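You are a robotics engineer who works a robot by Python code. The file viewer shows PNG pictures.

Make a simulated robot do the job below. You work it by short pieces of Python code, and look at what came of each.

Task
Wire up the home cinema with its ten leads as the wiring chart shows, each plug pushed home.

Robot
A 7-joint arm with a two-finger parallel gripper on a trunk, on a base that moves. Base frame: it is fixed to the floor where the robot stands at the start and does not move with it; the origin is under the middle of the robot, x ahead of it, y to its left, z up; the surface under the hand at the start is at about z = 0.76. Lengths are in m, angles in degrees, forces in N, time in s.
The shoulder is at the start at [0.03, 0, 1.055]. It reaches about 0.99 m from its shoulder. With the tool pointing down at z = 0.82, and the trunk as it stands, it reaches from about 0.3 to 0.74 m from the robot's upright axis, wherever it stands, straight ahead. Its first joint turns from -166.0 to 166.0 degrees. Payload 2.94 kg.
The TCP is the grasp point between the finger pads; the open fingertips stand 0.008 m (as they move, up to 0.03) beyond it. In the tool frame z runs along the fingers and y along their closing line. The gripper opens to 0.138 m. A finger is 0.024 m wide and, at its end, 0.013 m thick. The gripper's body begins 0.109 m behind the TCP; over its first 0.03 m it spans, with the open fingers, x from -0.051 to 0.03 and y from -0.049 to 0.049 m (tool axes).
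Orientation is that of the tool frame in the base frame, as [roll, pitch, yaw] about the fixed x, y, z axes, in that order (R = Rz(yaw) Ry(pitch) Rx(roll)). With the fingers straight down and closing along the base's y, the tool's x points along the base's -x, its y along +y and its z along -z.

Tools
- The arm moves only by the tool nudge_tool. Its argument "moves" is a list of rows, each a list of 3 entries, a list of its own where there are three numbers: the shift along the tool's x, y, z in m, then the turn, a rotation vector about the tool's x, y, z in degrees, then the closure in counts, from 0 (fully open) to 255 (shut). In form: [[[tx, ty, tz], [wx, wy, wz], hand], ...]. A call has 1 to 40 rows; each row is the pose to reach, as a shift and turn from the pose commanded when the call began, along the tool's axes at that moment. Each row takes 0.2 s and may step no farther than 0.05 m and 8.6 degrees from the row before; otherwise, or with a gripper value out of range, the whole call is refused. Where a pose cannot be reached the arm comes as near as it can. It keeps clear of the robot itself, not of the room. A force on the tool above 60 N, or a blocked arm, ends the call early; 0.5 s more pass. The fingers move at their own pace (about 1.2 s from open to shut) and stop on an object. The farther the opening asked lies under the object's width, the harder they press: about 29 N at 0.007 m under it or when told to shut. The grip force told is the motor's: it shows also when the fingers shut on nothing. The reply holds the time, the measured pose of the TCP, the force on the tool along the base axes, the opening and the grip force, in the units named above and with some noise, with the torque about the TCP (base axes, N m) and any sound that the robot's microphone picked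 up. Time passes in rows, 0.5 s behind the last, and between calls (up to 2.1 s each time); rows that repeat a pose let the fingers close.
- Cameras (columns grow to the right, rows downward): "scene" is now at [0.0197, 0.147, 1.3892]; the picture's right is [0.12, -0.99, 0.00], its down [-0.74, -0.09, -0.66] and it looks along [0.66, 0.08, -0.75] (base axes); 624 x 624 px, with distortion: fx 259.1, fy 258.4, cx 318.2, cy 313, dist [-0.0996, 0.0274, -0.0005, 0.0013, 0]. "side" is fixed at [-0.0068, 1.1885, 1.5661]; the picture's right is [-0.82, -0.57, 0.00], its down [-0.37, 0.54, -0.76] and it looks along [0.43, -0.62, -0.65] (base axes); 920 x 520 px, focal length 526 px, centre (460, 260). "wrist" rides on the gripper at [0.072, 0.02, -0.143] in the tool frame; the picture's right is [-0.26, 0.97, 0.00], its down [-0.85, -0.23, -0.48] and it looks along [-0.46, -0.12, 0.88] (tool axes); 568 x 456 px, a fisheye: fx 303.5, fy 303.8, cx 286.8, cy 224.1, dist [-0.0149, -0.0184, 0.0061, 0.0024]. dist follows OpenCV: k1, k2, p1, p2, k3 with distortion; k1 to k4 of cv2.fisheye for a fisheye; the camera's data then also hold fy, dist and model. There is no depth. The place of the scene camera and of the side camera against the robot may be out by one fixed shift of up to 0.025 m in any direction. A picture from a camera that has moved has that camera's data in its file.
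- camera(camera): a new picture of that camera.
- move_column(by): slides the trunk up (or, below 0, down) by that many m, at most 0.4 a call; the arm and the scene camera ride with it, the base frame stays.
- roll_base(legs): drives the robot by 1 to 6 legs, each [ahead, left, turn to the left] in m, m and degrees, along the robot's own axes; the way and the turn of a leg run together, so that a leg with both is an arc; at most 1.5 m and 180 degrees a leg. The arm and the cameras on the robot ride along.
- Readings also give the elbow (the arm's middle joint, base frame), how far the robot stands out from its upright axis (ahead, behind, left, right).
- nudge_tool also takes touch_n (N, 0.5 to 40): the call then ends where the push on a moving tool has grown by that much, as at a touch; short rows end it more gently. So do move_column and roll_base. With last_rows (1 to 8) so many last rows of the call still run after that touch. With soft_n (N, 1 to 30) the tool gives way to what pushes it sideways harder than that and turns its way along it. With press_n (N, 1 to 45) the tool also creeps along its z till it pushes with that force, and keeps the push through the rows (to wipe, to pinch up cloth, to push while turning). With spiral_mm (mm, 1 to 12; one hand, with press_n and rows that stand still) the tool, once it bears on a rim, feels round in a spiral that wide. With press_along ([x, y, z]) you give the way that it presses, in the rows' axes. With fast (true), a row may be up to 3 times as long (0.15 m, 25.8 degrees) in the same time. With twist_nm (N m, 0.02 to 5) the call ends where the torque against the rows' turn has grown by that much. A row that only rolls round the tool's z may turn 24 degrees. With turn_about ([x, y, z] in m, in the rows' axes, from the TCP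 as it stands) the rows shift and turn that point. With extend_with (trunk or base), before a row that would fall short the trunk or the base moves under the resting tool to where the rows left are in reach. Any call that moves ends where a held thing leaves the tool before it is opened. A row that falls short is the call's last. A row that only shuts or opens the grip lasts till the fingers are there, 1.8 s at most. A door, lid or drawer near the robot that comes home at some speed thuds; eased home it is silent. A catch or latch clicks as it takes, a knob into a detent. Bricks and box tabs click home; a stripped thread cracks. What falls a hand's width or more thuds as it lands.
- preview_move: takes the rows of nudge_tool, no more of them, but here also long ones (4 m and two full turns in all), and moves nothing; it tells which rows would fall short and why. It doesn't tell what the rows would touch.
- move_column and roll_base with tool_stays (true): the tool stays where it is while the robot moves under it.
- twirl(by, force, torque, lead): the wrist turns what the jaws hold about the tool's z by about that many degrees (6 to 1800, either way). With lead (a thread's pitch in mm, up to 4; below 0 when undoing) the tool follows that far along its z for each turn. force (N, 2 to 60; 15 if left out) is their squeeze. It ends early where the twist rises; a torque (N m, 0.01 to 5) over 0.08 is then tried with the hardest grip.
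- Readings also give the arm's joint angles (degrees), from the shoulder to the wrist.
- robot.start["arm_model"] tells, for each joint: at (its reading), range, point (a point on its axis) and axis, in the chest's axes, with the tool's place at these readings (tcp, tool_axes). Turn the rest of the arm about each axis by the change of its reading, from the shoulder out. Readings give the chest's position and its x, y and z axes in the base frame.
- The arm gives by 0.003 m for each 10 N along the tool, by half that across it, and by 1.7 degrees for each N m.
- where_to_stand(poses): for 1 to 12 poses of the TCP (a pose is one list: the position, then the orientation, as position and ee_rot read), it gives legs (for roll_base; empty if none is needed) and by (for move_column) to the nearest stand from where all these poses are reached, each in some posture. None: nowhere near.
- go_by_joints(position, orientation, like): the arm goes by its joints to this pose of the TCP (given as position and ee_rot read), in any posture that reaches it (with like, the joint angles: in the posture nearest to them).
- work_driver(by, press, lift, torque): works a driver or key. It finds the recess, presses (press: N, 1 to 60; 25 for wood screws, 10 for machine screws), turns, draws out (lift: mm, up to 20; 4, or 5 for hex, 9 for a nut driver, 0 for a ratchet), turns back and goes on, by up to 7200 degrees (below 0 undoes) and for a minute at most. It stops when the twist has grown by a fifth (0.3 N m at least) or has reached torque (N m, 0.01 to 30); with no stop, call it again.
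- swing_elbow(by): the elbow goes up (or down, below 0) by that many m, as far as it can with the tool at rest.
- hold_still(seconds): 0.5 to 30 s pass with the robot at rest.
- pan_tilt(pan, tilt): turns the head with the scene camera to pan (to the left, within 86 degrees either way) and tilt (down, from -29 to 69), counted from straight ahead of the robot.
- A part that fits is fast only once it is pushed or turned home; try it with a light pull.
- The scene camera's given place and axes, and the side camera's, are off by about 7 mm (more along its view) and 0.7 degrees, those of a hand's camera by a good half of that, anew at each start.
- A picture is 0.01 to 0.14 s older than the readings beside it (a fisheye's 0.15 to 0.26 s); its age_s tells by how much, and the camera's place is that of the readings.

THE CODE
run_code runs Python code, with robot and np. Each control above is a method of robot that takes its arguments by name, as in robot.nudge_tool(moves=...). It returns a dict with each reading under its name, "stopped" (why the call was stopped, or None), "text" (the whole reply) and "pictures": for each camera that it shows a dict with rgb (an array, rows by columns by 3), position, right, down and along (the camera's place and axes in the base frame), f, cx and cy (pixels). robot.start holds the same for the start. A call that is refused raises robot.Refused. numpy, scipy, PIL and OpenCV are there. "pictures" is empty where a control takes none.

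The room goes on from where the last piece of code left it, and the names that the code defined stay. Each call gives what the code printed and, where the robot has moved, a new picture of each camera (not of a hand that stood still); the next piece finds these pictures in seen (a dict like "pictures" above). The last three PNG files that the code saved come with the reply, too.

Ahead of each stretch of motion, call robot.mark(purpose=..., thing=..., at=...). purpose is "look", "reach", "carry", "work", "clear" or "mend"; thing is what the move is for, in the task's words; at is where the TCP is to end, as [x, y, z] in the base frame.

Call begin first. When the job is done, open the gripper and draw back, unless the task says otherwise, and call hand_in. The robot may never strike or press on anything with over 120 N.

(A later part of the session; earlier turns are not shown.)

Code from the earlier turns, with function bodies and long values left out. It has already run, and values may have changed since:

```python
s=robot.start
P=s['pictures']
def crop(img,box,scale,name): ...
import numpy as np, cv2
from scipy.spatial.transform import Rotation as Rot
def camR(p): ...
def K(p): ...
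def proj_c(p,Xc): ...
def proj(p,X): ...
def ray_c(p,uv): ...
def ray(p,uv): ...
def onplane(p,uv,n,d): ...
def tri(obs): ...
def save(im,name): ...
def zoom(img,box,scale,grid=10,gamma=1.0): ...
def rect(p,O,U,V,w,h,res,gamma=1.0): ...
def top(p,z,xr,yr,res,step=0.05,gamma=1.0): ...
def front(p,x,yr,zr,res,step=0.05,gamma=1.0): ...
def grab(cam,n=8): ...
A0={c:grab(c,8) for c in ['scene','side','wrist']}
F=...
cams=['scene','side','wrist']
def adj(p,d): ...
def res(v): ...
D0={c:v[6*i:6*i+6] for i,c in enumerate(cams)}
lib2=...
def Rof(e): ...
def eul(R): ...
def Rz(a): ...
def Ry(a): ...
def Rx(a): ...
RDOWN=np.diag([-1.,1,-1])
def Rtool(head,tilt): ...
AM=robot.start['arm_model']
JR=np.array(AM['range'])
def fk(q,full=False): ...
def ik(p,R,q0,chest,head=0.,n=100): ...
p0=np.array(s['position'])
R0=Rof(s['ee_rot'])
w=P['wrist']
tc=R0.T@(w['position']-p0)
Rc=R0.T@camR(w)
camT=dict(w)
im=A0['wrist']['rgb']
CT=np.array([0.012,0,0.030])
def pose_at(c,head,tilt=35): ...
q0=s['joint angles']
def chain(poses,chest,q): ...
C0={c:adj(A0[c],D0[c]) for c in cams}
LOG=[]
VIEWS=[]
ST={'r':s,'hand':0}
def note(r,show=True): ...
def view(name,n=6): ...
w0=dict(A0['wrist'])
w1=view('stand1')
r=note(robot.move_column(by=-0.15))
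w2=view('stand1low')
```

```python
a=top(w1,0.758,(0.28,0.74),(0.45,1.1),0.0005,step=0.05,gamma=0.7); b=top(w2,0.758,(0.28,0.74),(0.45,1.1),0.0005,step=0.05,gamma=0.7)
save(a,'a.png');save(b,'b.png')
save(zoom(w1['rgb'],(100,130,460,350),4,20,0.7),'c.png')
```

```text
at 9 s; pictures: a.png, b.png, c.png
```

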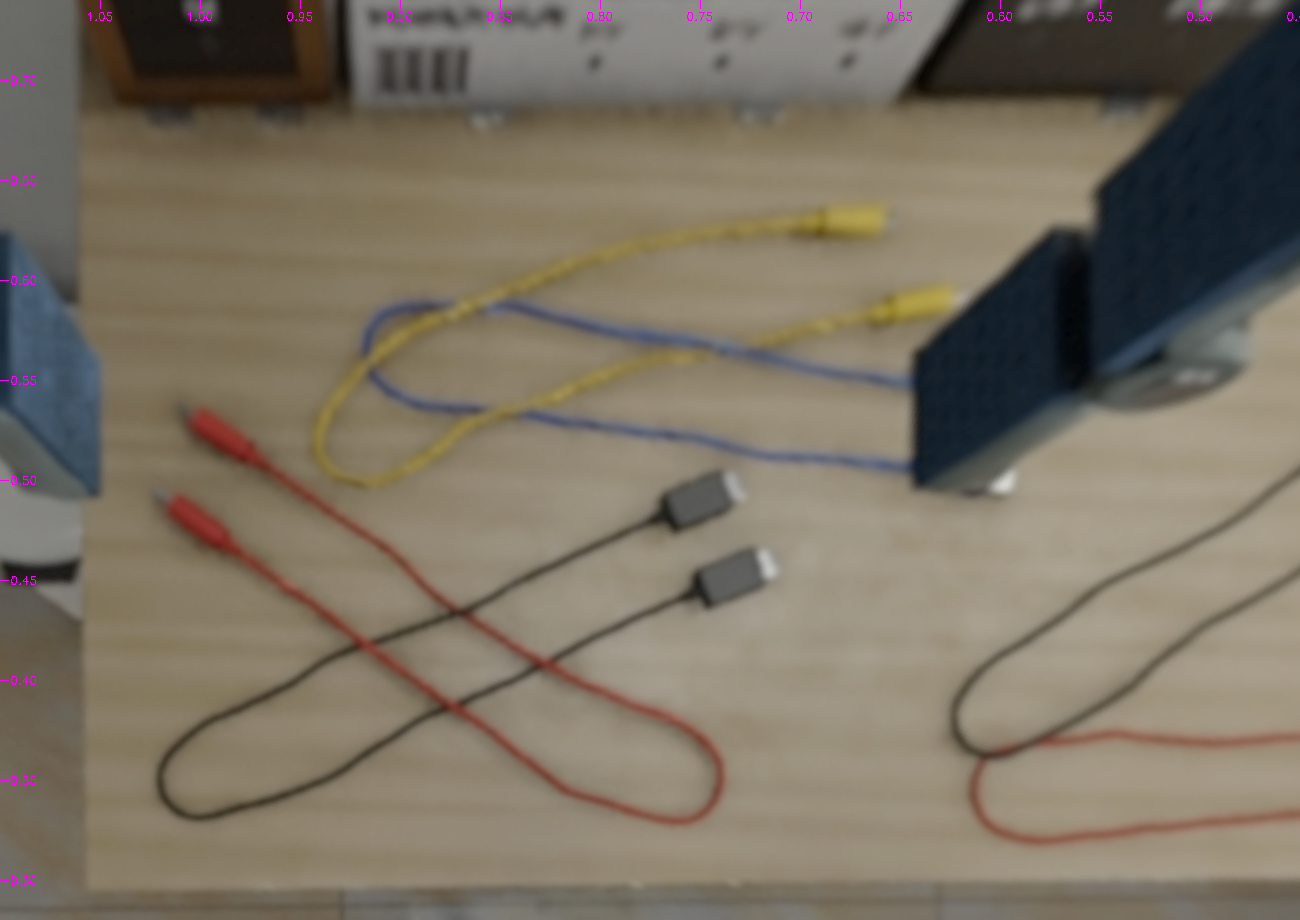

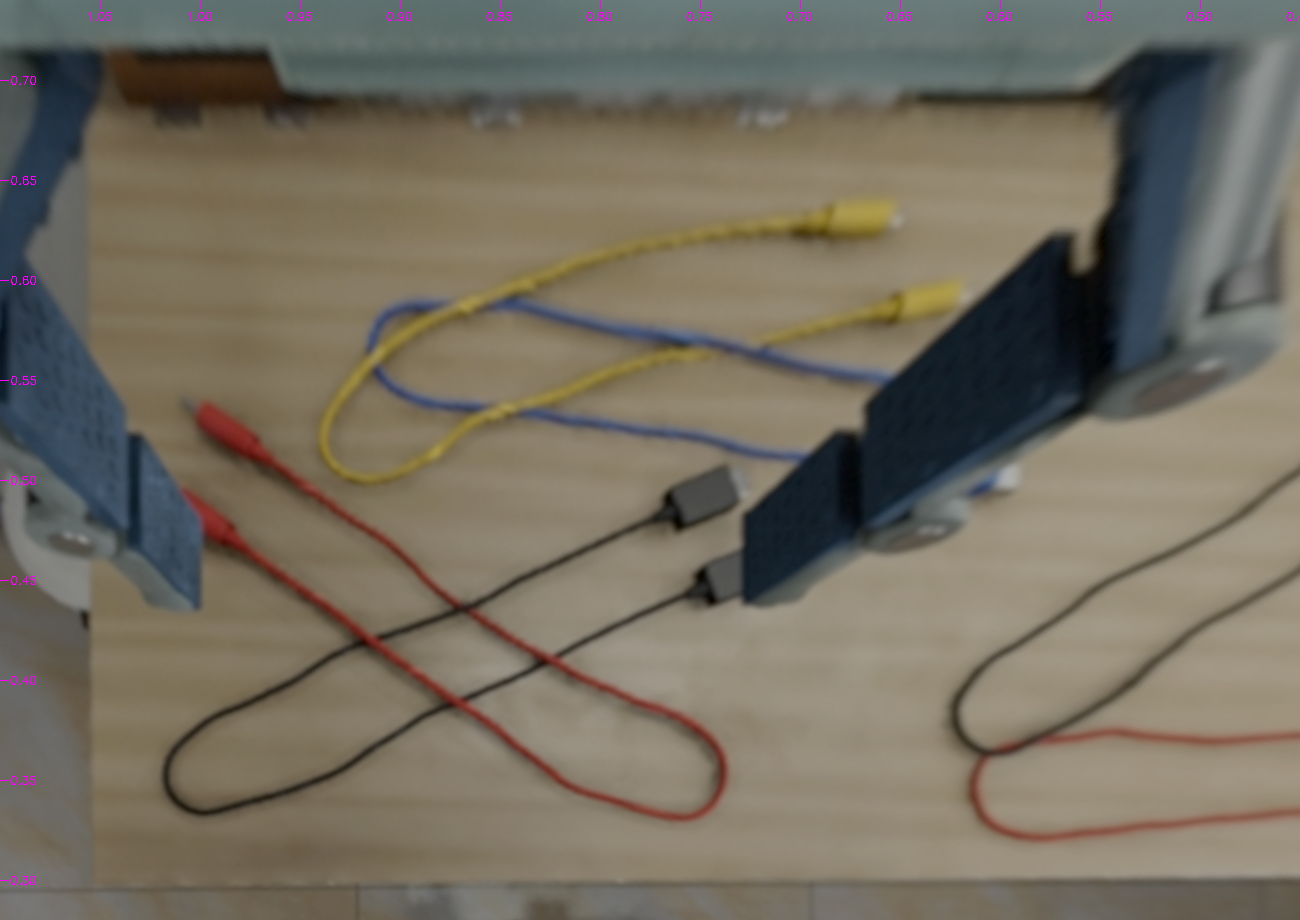

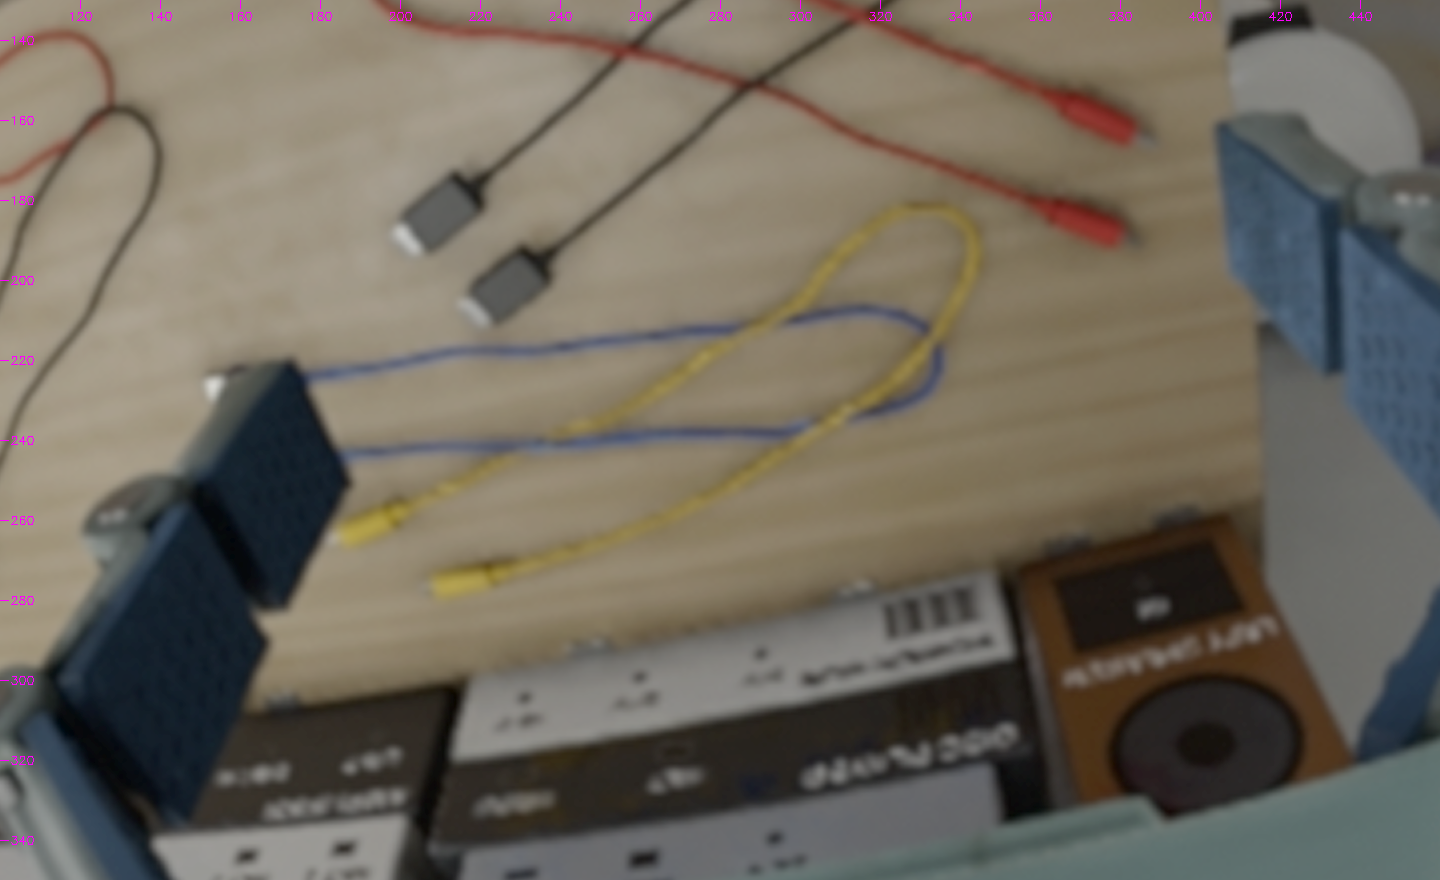

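```python
lib3='''
def cur():
    r=ST['r']; return np.array(r['position'],float),Rof(r['ee_rot'])
def htr(R):
    h=np.degrees(np.arctan2(-R[0,1],R[1,1])); f=Rz(h)[:,0]; z=R[:,2]
    return h,np.degrees(np.arctan2(z@f,-z[2]))
def corner():
    p,R=cur(); return p+R@CT
def plan(way,vmax=0.04,wmax=7.5,rounding=3):
    """way: list of (x,y,z,head,tilt[,roll]) of the finger corner; returns TCP poses"""
    p0,R0=cur(); h,t=htr(R0)
    way=[list(w)+[0]*(6-len(w)) for w in way]
    while way[0][3]-h>180: h+=360
    while way[0][3]-h<-180: h-=360
    Rf=lambda w: Rz(w[3])@Rx(w[5])@Ry(-w[4])@RDOWN
    ro=np.degrees(np.arcsin(R0[2,1]))
    W=np.array([list(p0+R0@CT)+[h,t,ro]]+way,float)
    E=Rot.from_matrix(Rf(W[0]).T@R0).as_rotvec()
    for k in range(rounding):
        if len(W)<3: break
        N=[W[0]]
        for i in range(len(W)-1):
            if i>0: N.append(0.75*W[i]+0.25*W[i+1])
            if i<len(W)-2: N.append(0.25*W[i]+0.75*W[i+1])
        W=np.array(N+[W[-1]])
    d=np.diff(W,axis=0)
    L=np.maximum(np.maximum(np.linalg.norm(d[:,:3],axis=1)/vmax,np.linalg.norm(d[:,3:],axis=1)/wmax),1e-9)
    S=np.r_[0,np.cumsum(L)]; tot=S[-1]
    n=max(1,int(np.ceil(tot+(1.5 if tot>1.5 else 0))))
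    v=np.ones(n)
    if n>=4: v[0]=v[-1]=0.45; v[1]=v[-2]=0.8
    u=np.cumsum(v)/v.sum()
    out=[]
    for a in u:
        w=np.array([np.interp(a*tot,S,W[:,j]) for j in range(6)])
        R=Rf(w)@Rot.from_rotvec(E*(1-a)).as_matrix()
        out.append((w[:3]-R@CT,R))
    return out
def rows_of(poses,hand=None,hspan=(0,1)):
    p0,R0=cur(); h0=ST['hand']; h1=h0 if hand is None else hand; n=len(poses); rows=[]
    for i,(p,R) in enumerate(poses):
        a=np.clip(((i+1)/n-hspan[0])/(hspan[1]-hspan[0]),0,1)
        rows.append([[float(x) for x in R0.T@(p-p0)],[float(x) for x in Rot.from_matrix(R0.T@R).as_rotvec(degrees=True)],int(round(h0+(h1-h0)*a))])
    return rows
def nudge(rows,show=True,**kw):
    r=robot.nudge_tool(moves=rows,**kw); ST['hand']=rows[-1][2]; note(r,show)
    if show: print('   corner',corner(),'head,tilt',np.round(htr(cur()[1]),2))
    return r
def go(way,hand=None,hspan=(0,0.7),vmax=0.04,wmax=7.5,check=True,**kw):
    rows=rows_of(plan(way,vmax,wmax),hand,hspan)
    if check:
        pv=robot.preview_move(moves=rows)
        ST['pv']=pv
        if 'short' in pv['text'] and 'no row' not in pv['text'].lower() and 'none' not in pv['text'].lower():
            print('PREVIEW',pv['text']); return None
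    return nudge(rows,**kw)
def shift(d,n=1,hand=None,**kw):
    p,R=cur(); d=np.array(d,float)
    return nudge(rows_of([(p+d*(i+1)/n,R) for i in range(n)],hand),**kw)
'''
open('lib3.py','w').write(lib3); exec(lib3)
way=[(0.52,0.72,0.875,-50,24),(0.586,0.652,0.82,-76,35)]
rows=rows_of(plan(way),190,(0,0.7)); print(len(rows))
pv=robot.preview_move(moves=rows); print(pv)
```

```text
13
{'stopped': None, 'text': 'every row is in reach', 'every row is in reach': '', 'pictures': {}}
at 9 s; pictures: scene, wrist, side
```

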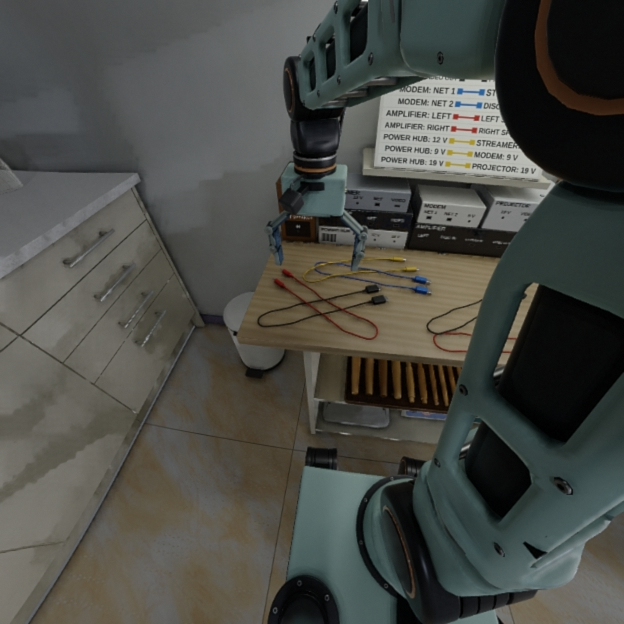

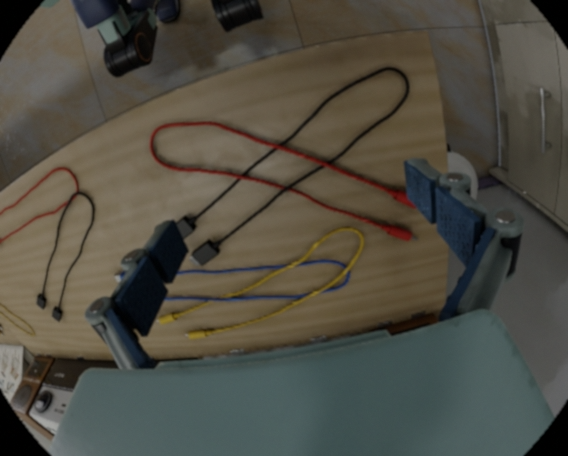

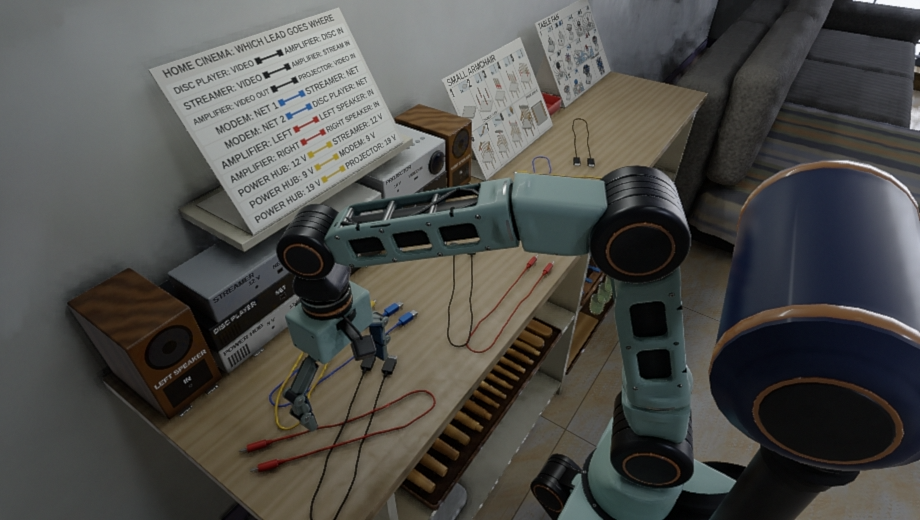

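```python
def go(way,hand=None,hspan=(0,0.7),vmax=0.04,wmax=7.5,check=True,**kw):
    rows=rows_of(plan(way,vmax,wmax),hand,hspan)
    if check:
        pv=robot.preview_move(moves=rows)
        if 'every row is in reach' not in pv['text']:
            raise RuntimeError('PREVIEW '+pv['text'])
    return nudge(rows,**kw)
robot.mark(purpose='reach',thing='first yellow lead, first plug',at=list(pose_at([0.586,0.652,0.757],-76)[0]))
r=go(way,195)
w3=view('preY1b')
save(zoom(w3['rgb'],(150,20,430,260),5,20,0.7),'a.png')
save(top(w3,0.758,(0.42,0.74),(0.45,0.85),0.0003,step=0.02,gamma=0.7),'b.png')
```

```text
t 11.9 stop None pos [0.5829, 0.6604, 0.8499] rot [179.9, 35.2, 103.7] F [-1.0, 0.6, 0.4] T [0.01, -0.03, 0.01] open 0.0324 0.0 q [-20.7, 35.0, -13.2, 79.5, -30.2, 67.0, 98.7]
   > joints allow a turn about the tool's z of: [130.0, -280.0]
   corner [0.5847 0.6531 0.8185] head,tilt [-76.24  35.2 ]
at 12 s; pictures: scene, wrist, side, a.png, b.png
```

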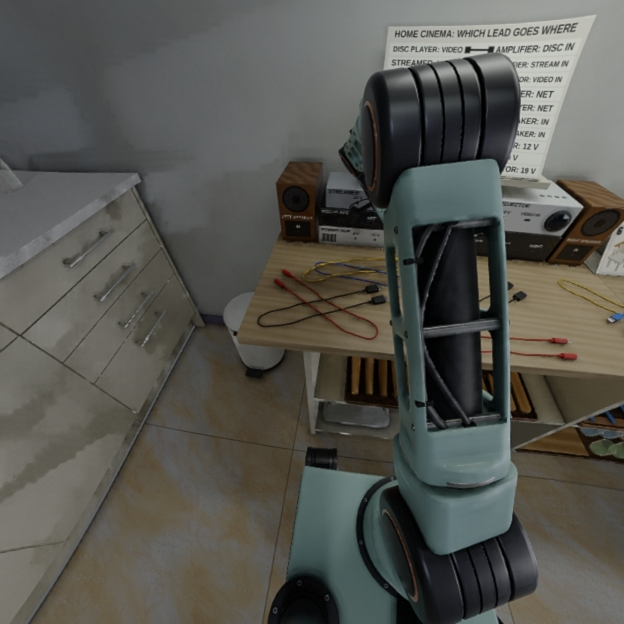

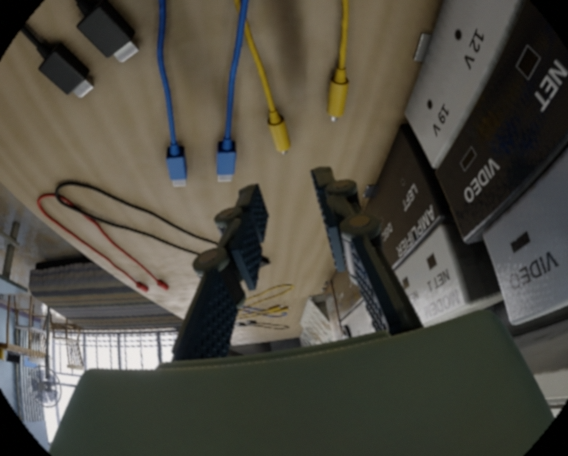

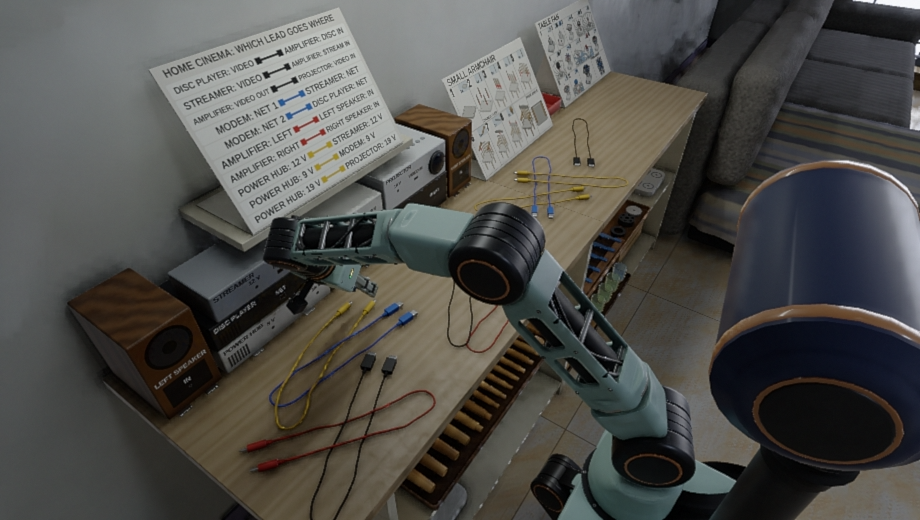

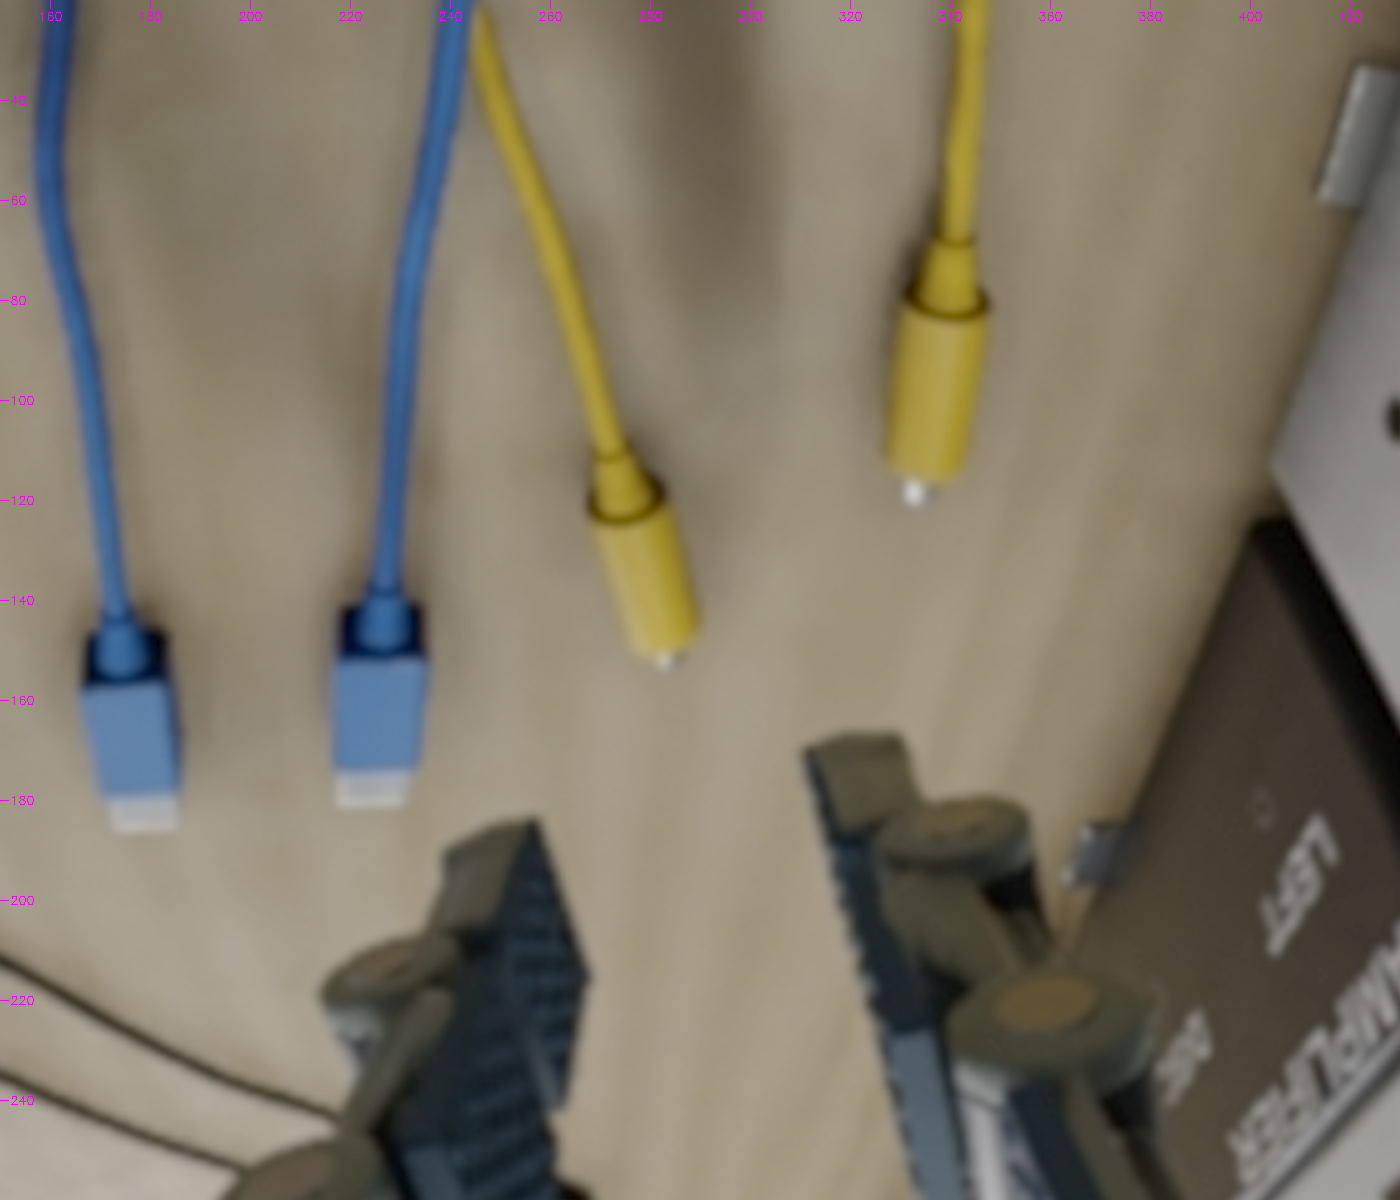

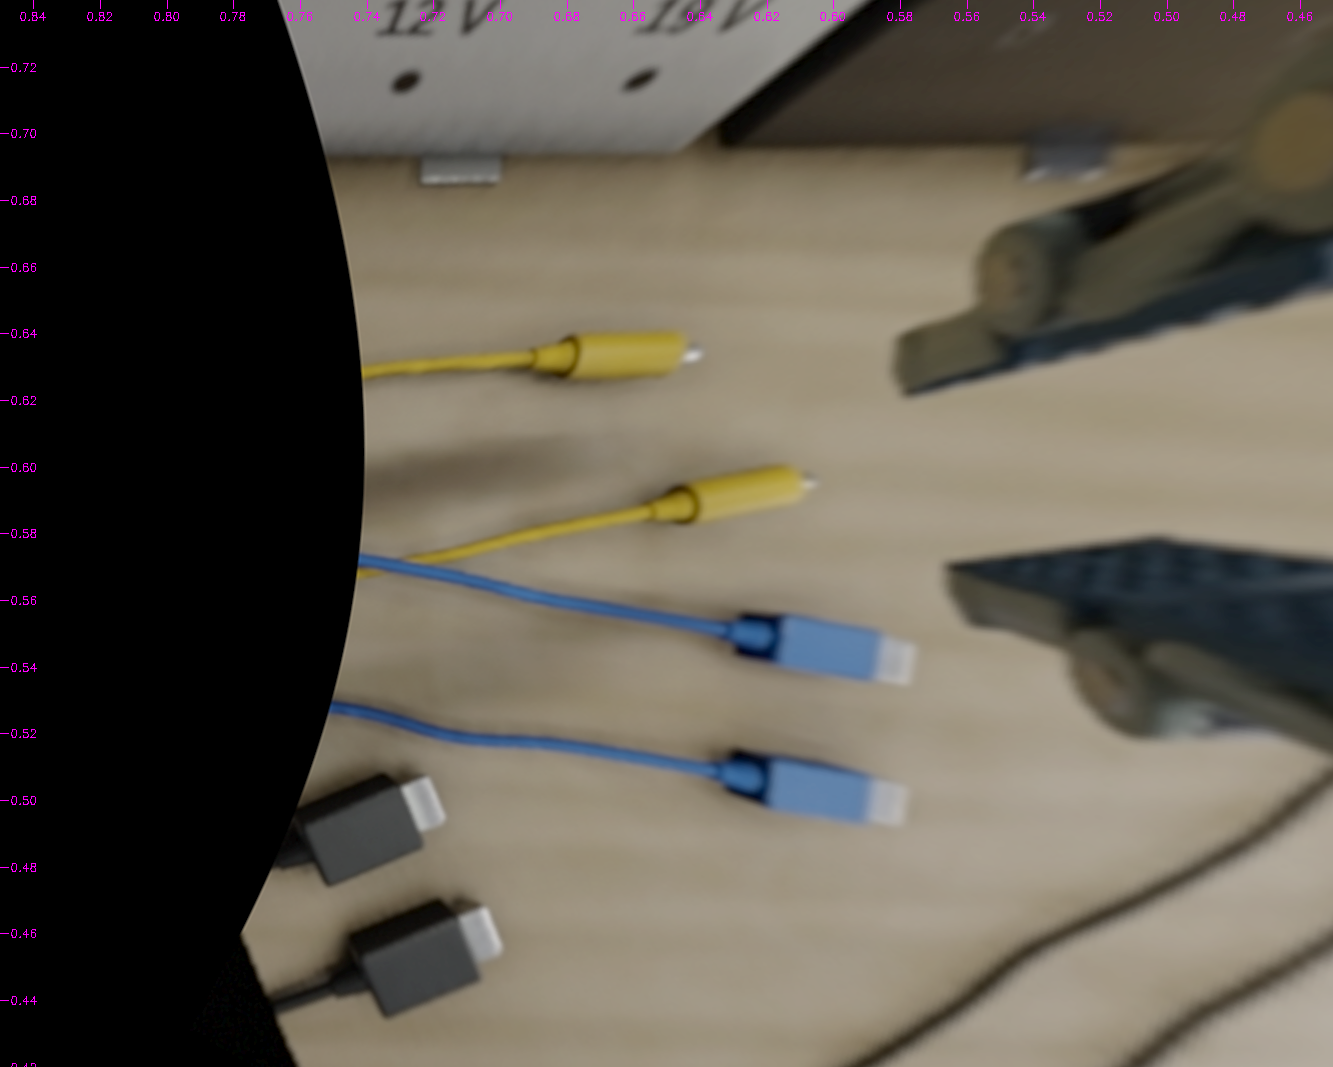

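```python
lib4='''
def gray(im): return im.astype(float)@np.array([0.3,0.55,0.15])
def blob(p,X,half=(0.012,0.008),res=0.00025,dark=True,show=None,iters=3):
    """centroid of a socket on the plane x=X[0]; returns pixel"""
    X=np.array(X,float)
    for it in range(iters):
        hy,hz=half
        im=rect(p,X+[0,hy,hz],[0,-1,0],[0,0,-1],2*hy+res,2*hz+res,res); g=gray(im)
        g=cv2.GaussianBlur(g,(0,0),1.0)
        bg=np.median(np.r_[g[0],g[-1],g[:,0],g[:,-1]])
        d=(bg-g) if dark else (g-bg)
        yy,xx=np.mgrid[:g.shape[0],:g.shape[1]]
        wgt=np.exp(-0.5*(((xx-g.shape[1]/2)*res/hy)**2+((yy-g.shape[0]/2)*res/hz)**2)*2)
        k=np.unravel_index(np.argmax(d*wgt),d.shape); pk=d[k]
        n,lab=cv2.connectedComponents((d>0.35*pk).astype(np.uint8)); m=lab==lab[k]
        ww=np.clip(d-0.35*pk,0,0.45*pk)*m
        cx=(ww*xx).sum()/ww.sum(); cy=(ww*yy).sum()/ww.sum()
        X=X+[0,hy-cx*res,hz-cy*res]
    if show is not None:
        im=im.copy(); cv2.drawMarker(im,(int(round(cx)),int(round(cy))),(255,0,0),cv2.MARKER_CROSS,7,1); show.append(im)
    return proj(p,X),X,pk
def tile(ims,cols=8,scale=2):
    h=max(i.shape[0] for i in ims)+2; w=max(i.shape[1] for i in ims)+2; rows=(len(ims)+cols-1)//cols
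    out=np.full((rows*h,cols*w,3),255,np.uint8)
    for k,i in enumerate(ims): out[(k//cols)*h:(k//cols)*h+i.shape[0],(k%cols)*w:(k%cols)*w+i.shape[1]]=i
    return cv2.resize(out,None,fx=scale,fy=scale,interpolation=cv2.INTER_CUBIC)
def toolpose(p):
    """tool pose that belongs to a wrist picture, from the camera data"""
    R=camR(p)@RC0.T; return p['position']-R@TC0,R
def cal(p,he=None):
    he=HE if he is None else he
    t,R=toolpose(p); q=dict(p)
    q['position']=t+R@(TC0+he[:3]); Rr=R@Rot.from_rotvec(he[3:6]).as_matrix()@RC0
    q['right'],q['down'],q['along']=Rr.T; return q
def camtool(p,he=None):
    he=HE if he is None else he
    q=dict(p); q['position']=TC0+he[:3]; q['right'],q['down'],q['along']=(Rot.from_rotvec(he[3:6]).as_matrix()@RC0).T; return q
'''
open('lib4.py','w').write(lib4); exec(lib4)
for v_ in VIEWS:
    R_=Rof(v_['ee']); print(v_['name'],R_.T@(v_['position']-v_['tcp']),Rot.from_matrix(R_.T@camR(v_)@Rc.T).as_rotvec(degrees=True))
TC0=np.mean([Rof(v_['ee']).T@(v_['position']-v_['tcp']) for v_ in VIEWS],0)
RC0=Rot.from_matrix([Rof(v_['ee']).T@camR(v_) for v_ in VIEWS]).mean().as_matrix()
HE=np.zeros(6)
sc2=grab('scene',4)
save(front(w1,0.692,(0.45,1.06),(0.74,0.95),0.0004,gamma=0.6),'a.png')
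save(front(w3,0.694,(0.3,0.85),(0.74,0.95),0.0004,gamma=0.6),'b.png')
save(front(w0,0.694,(0.05,0.85),(0.74,0.95),0.0005,gamma=0.6),'c.png')
```

```text
start [ 0.0723  0.0198 -0.1433] [-0.  0.  0.]
stand1 [ 0.0738  0.0202 -0.1444] [ 0.0918 -0.0279  0.0974]
stand1low [ 0.0719  0.0212 -0.1408] [0.085  0.002  0.1689]
preY1b [ 0.0711  0.0192 -0.142 ] [0.0788 0.0151 0.0462]
at 12 s; pictures: a.png, b.png, c.png
```

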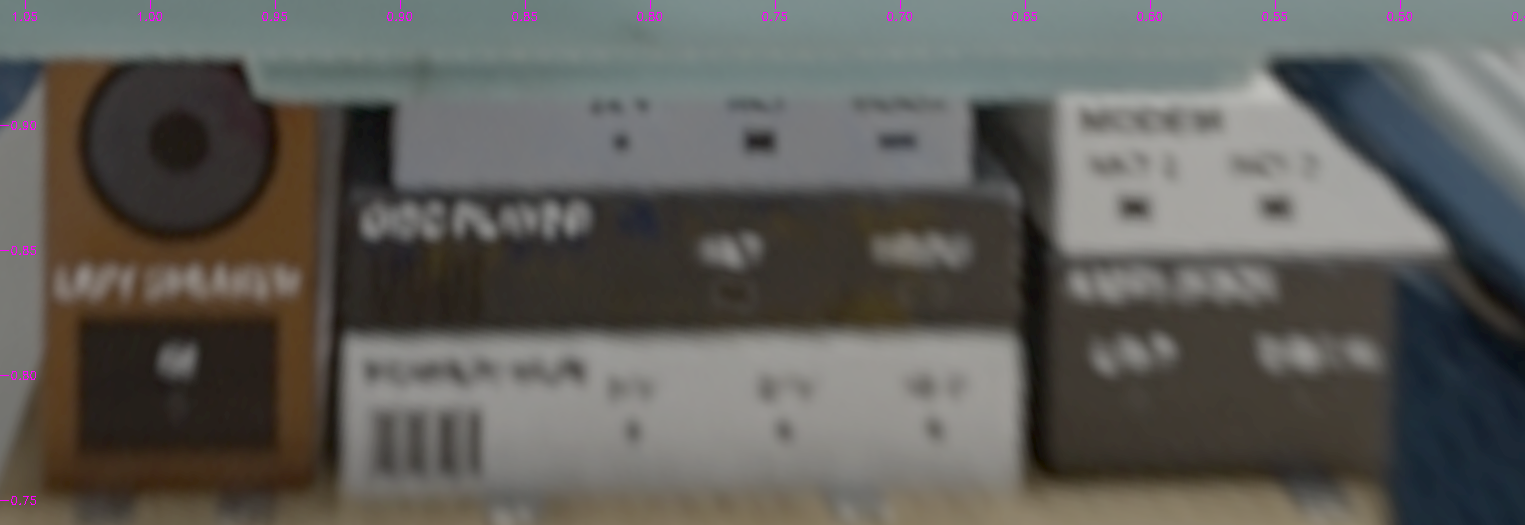

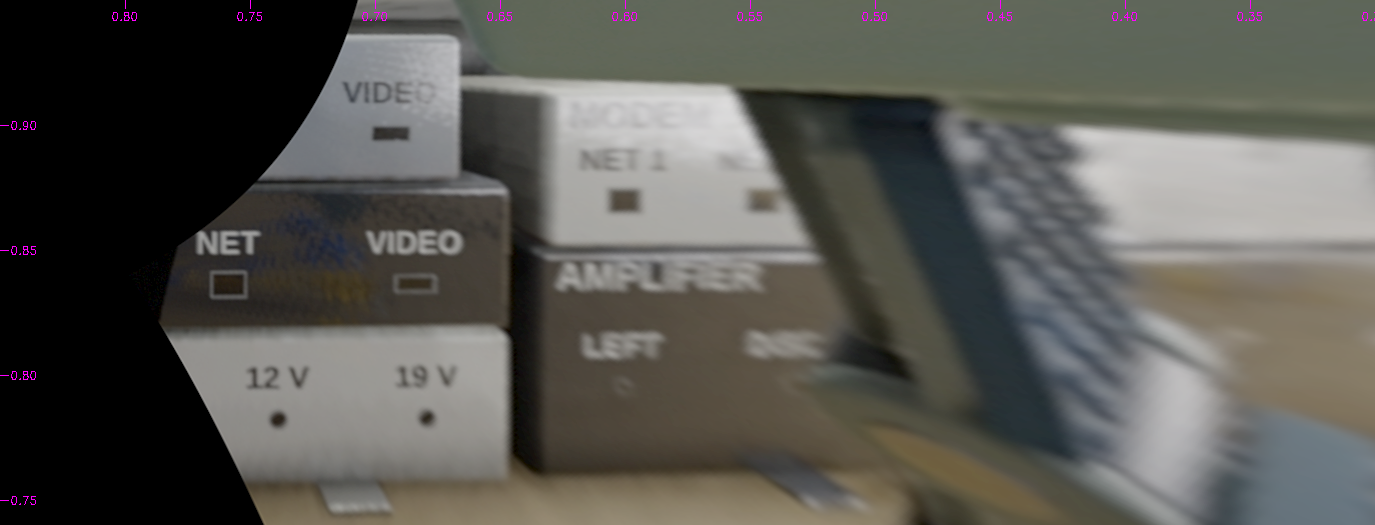

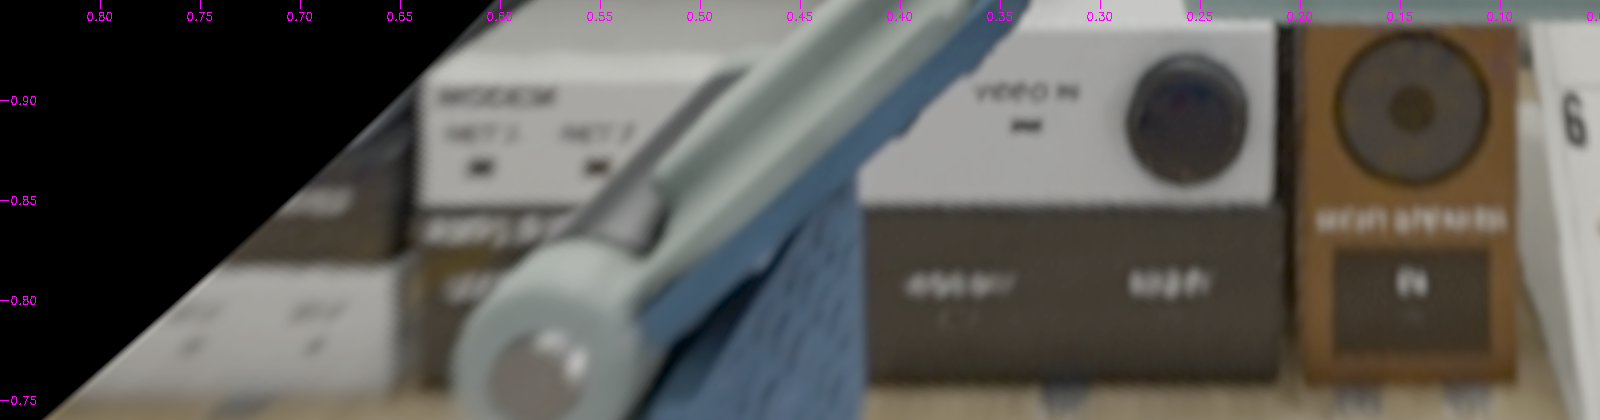

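```python
print(r['pictures'].keys())
for c,p in r['pictures'].items(): print(c,p['position'],p['along'],p['age_s'])
print(w3['position'],w3['along'],w3['spread'])
print(seen['wrist']['position'],seen['wrist']['along'])
q=robot.camera(camera='wrist')['pictures']['wrist']; print(q['position'],q['along'],q['age_s'])
print(r['text'])
for v_ in VIEWS: print(v_['name'],v_['position'],v_['spread'],v_['tcp'],toolpose(v_)[0])
for L in LOG:
    P_,R_=fk(L['joint angles']); A=np.array(L['chest axes']).T
    print(np.array(L['chest position'])+A@P_, L['position'])
```

```text
dict_keys([])
[0.5682 0.8009 0.925 ] [ 0.0898 -0.8863 -0.4544] [0. 0. 0.]
[0.5682 0.8009 0.925 ] [ 0.0898 -0.8863 -0.4544]
[0.5682 0.8009 0.925 ] [ 0.0898 -0.8863 -0.4544] 0.236
clock: 11.9
position: [0.5829, 0.6604, 0.8499]
ee_rot: [179.9, 35.2, 103.7]
force: [-1.0, 0.6, 0.4]
torque: [0.01, -0.03, 0.01]
opening: 0.0324
grip_force: 0.0
joint angles: [-20.7, 35.0, -13.2, 79.5, -30.2, 67.0, 98.7]
elbow: [0.2124, 0.7652, 1.1795]
joints allow a turn about the tool's z of: [130.0, -280.0]
trunk travel left (down, up): [-0.125, 0.329]
robot x, y, heading: [-0.0368, 0.693, 0.2]
stands out: [0.656, 0.283, 0.283, 0.283]
chest position: [-0.037, 0.6896, 0.9051]
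chest axes: [[1.0, 0.0063, 0.0], [-0.0063, 1.0, 0.0], [0.0, 0.0, 1.0]]
head pan, tilt: [6.9, 48.4]
start [0.3577 0.2063 1.2111] [0. 0. 0.] [0.43   0.1864 1.0678] [0.4299 0.1863 1.0684]
stand1 [0.3185 0.899  1.212 ] [0. 0. 0.] [0.3924 0.8793 1.0676] [0.391  0.8793 1.0694]
stand1low [0.3199 0.8993 1.0611] [0. 0. 0.] [0.3919 0.8786 0.9203] [0.3923 0.8795 0.9185]
preY1b [0.5682 0.8009 0.925 ] [0. 0. 0.] [0.5829 0.6604 0.8499] [0.5824 0.6589 0.85  ]
[0.3912 0.8791 1.0691] [0.3924, 0.8793, 1.0676]
[0.392  0.8791 0.9187] [0.3919, 0.8786, 0.9203]
[0.5828 0.6593 0.8496] [0.5829, 0.6604, 0.8499]
at 12 s; pictures: none, as the robot has not moved
```

```python
Rs=np.array(AM['tool_axes']).T; Rs=Rot.from_matrix(Rs).as_matrix()
TC0=Rs.T@(w0['position']-(np.array(AM['tcp'])+np.array(s['chest position']))); RC0=Rs.T@camR(w0)
print(TC0)
for v_,L in zip(VIEWS[1:],LOG):
    t_,R_=toolpose(v_); P_,Rf_=fk(L['joint angles']); A=np.array(L['chest axes']).T
    print(t_-(np.array(L['chest position'])+A@P_), Rot.from_matrix(R_.T@A@Rf_).as_rotvec(degrees=True))
def sync():
    p=robot.camera(camera='wrist')['pictures']['wrist']; ST['pose']=toolpose(p); return ST['pose']
def cur(): return ST['pose']
def nudge(rows,show=True,**kw):
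    r=robot.nudge_tool(moves=rows,**kw); ST['hand']=rows[-1][2]; note(r,show); sync()
    if show: print('   corner',corner(),'head,tilt',np.round(htr(cur()[1]),2),'roll %.2f'%np.degrees(np.arcsin(cur()[1][2,1])))
    return r
sync(); print(corner(),htr(cur()[1]))
SO={}  # (view name, socket) -> pixel
VW={v_['name']:v_ for v_ in VIEWS}
show=[]
def addblob(vn,p,n,X,half=(0.012,0.008),dark=True):
    uv,Xb,pk=blob(p,X,half,dark=dark,show=show); SO[(vn,n)]=uv; print(vn,n,Xb,round(pk))
for n,(c,rr) in {'S12':(621,143),'SNET':(759,142),'SVID':(897,141),'H9':(632,432),'H12':(784,432),'H19':(934,431),'MN1':(1134,208),'MN2':(1276,207)}.items():
    addblob('stand1',w1,n,[0.692,1.06-c*.0004,0.95-rr*.0004],(0.013,0.009))
for n,(c,rr) in {'SVID':(391,133),'H12':(278,419),'H19':(427,418),'MN1':(624,201),'MN2':(762,201)}.items():
    addblob('preY1b',w3,n,[0.694,0.85-c*.0004,0.95-rr*.0004],(0.011,0.008))
for n,(c,rr) in {'H12':(193,346),'H19':(315,346),'MN1':(481,167),'MN2':(597,167),'PVID':(1026,125)}.items():
    addblob('start',w0,n,[0.694,0.85-c*.0005,0.95-rr*.0005],(0.013,0.009))
for n in ['S12','SNET','SVID','H9','H12','H19','MN1','MN2','M9','P19','PVID']:
    c,rr=F[n][1]; addblob('side',A0['side'],n,[0.70,1.1-c*.0006,1.02-rr*.0006],(0.014,0.01))
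    if n!='PVID': c,rr=F[n][0]; addblob('scene',A0['scene'],n,[0.715,1.1-c*.0006,1.02-rr*.0006],(0.014,0.01))
save(tile(show,8,2),'a.png')
save(np.hstack([zoom(w3['rgb'],(30,0,150,110),7,10,0.5),zoom(w2['rgb'],(165,200,245,310),7,10,0.5)]),'b.png')
save(zoom(w3['rgb'],(220,150,360,260),10,10,0.5),'c.png')
```

```text
[ 0.0726  0.0199 -0.142 ]
[0.0001 0.0003 0.001 ] [-0.0436  0.0127  0.0399]
[0.0006 0.0006 0.0004] [-0.1186  0.0202 -0.1016]
[-0.0004 -0.0002  0.0012] [-0.0598  0.0083 -0.0921]
[0.5842 0.6518 0.8193] (np.float64(-76.24379723034347), np.float64(35.1906146567536))
stand1 S12 [0.692  0.8117 0.8932] 45
stand1 SNET [0.692  0.7562 0.8935] 64
stand1 SVID [0.692  0.7013 0.8936] 48
stand1 H9 [0.692  0.8069 0.777 ] 43
stand1 H12 [0.692  0.7463 0.7773] 43
stand1 H19 [0.692  0.6862 0.7781] 45
stand1 MN1 [0.692  0.6064 0.867 ] 95
stand1 MN2 [0.692  0.5496 0.8671] 93
preY1b SVID [0.694  0.694  0.8967] 70
preY1b H12 [0.694  0.7389 0.7823] 86
preY1b H19 [0.694  0.6794 0.7829] 91
preY1b MN1 [0.694  0.6004 0.8698] 97
preY1b MN2 [0.694  0.5322 0.8733] 70
start H12 [0.694  0.7544 0.7762] 26
start H19 [0.694  0.6929 0.7764] 28
start MN1 [0.694  0.6097 0.8664] 94
start MN2 [0.694  0.5514 0.8664] 47
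start PVID [0.694  0.3369 0.8873] 80
side S12 [0.7    0.8272 0.8992] 65
scene S12 [0.715  0.8307 0.9006] 40
side SNET [0.7    0.7724 0.8992] 79
scene SNET [0.715  0.7751 0.9003] 71
side SVID [0.7    0.7178 0.8992] 68
scene SVID [0.715  0.7196 0.9003] 61
side H9 [0.7    0.8229 0.785 ] 77
scene H9 [0.715  0.8243 0.7854] 41
side H12 [0.7    0.7631 0.7851] 73
scene H12 [0.715  0.7638 0.7844] 48
side H19 [0.7    0.7034 0.7854] 74
scene H19 [0.715  0.7027 0.7854] 45
side MN1 [0.7    0.6235 0.8723] 119
scene MN1 [0.715  0.6227 0.8729] 112
side MN2 [0.7    0.567  0.8725] 119
scene MN2 [0.715  0.5643 0.8732] 105
side M9 [0.7    0.511  0.8725] 73
scene M9 [0.715  0.5065 0.8733] 73
side P19 [0.7    0.4258 0.8927] 70
scene P19 [0.715  0.4191 0.8938] 67
side PVID [0.7    0.3589 0.8927] 84
at 12 s; pictures: a.png, b.png, c.png
```

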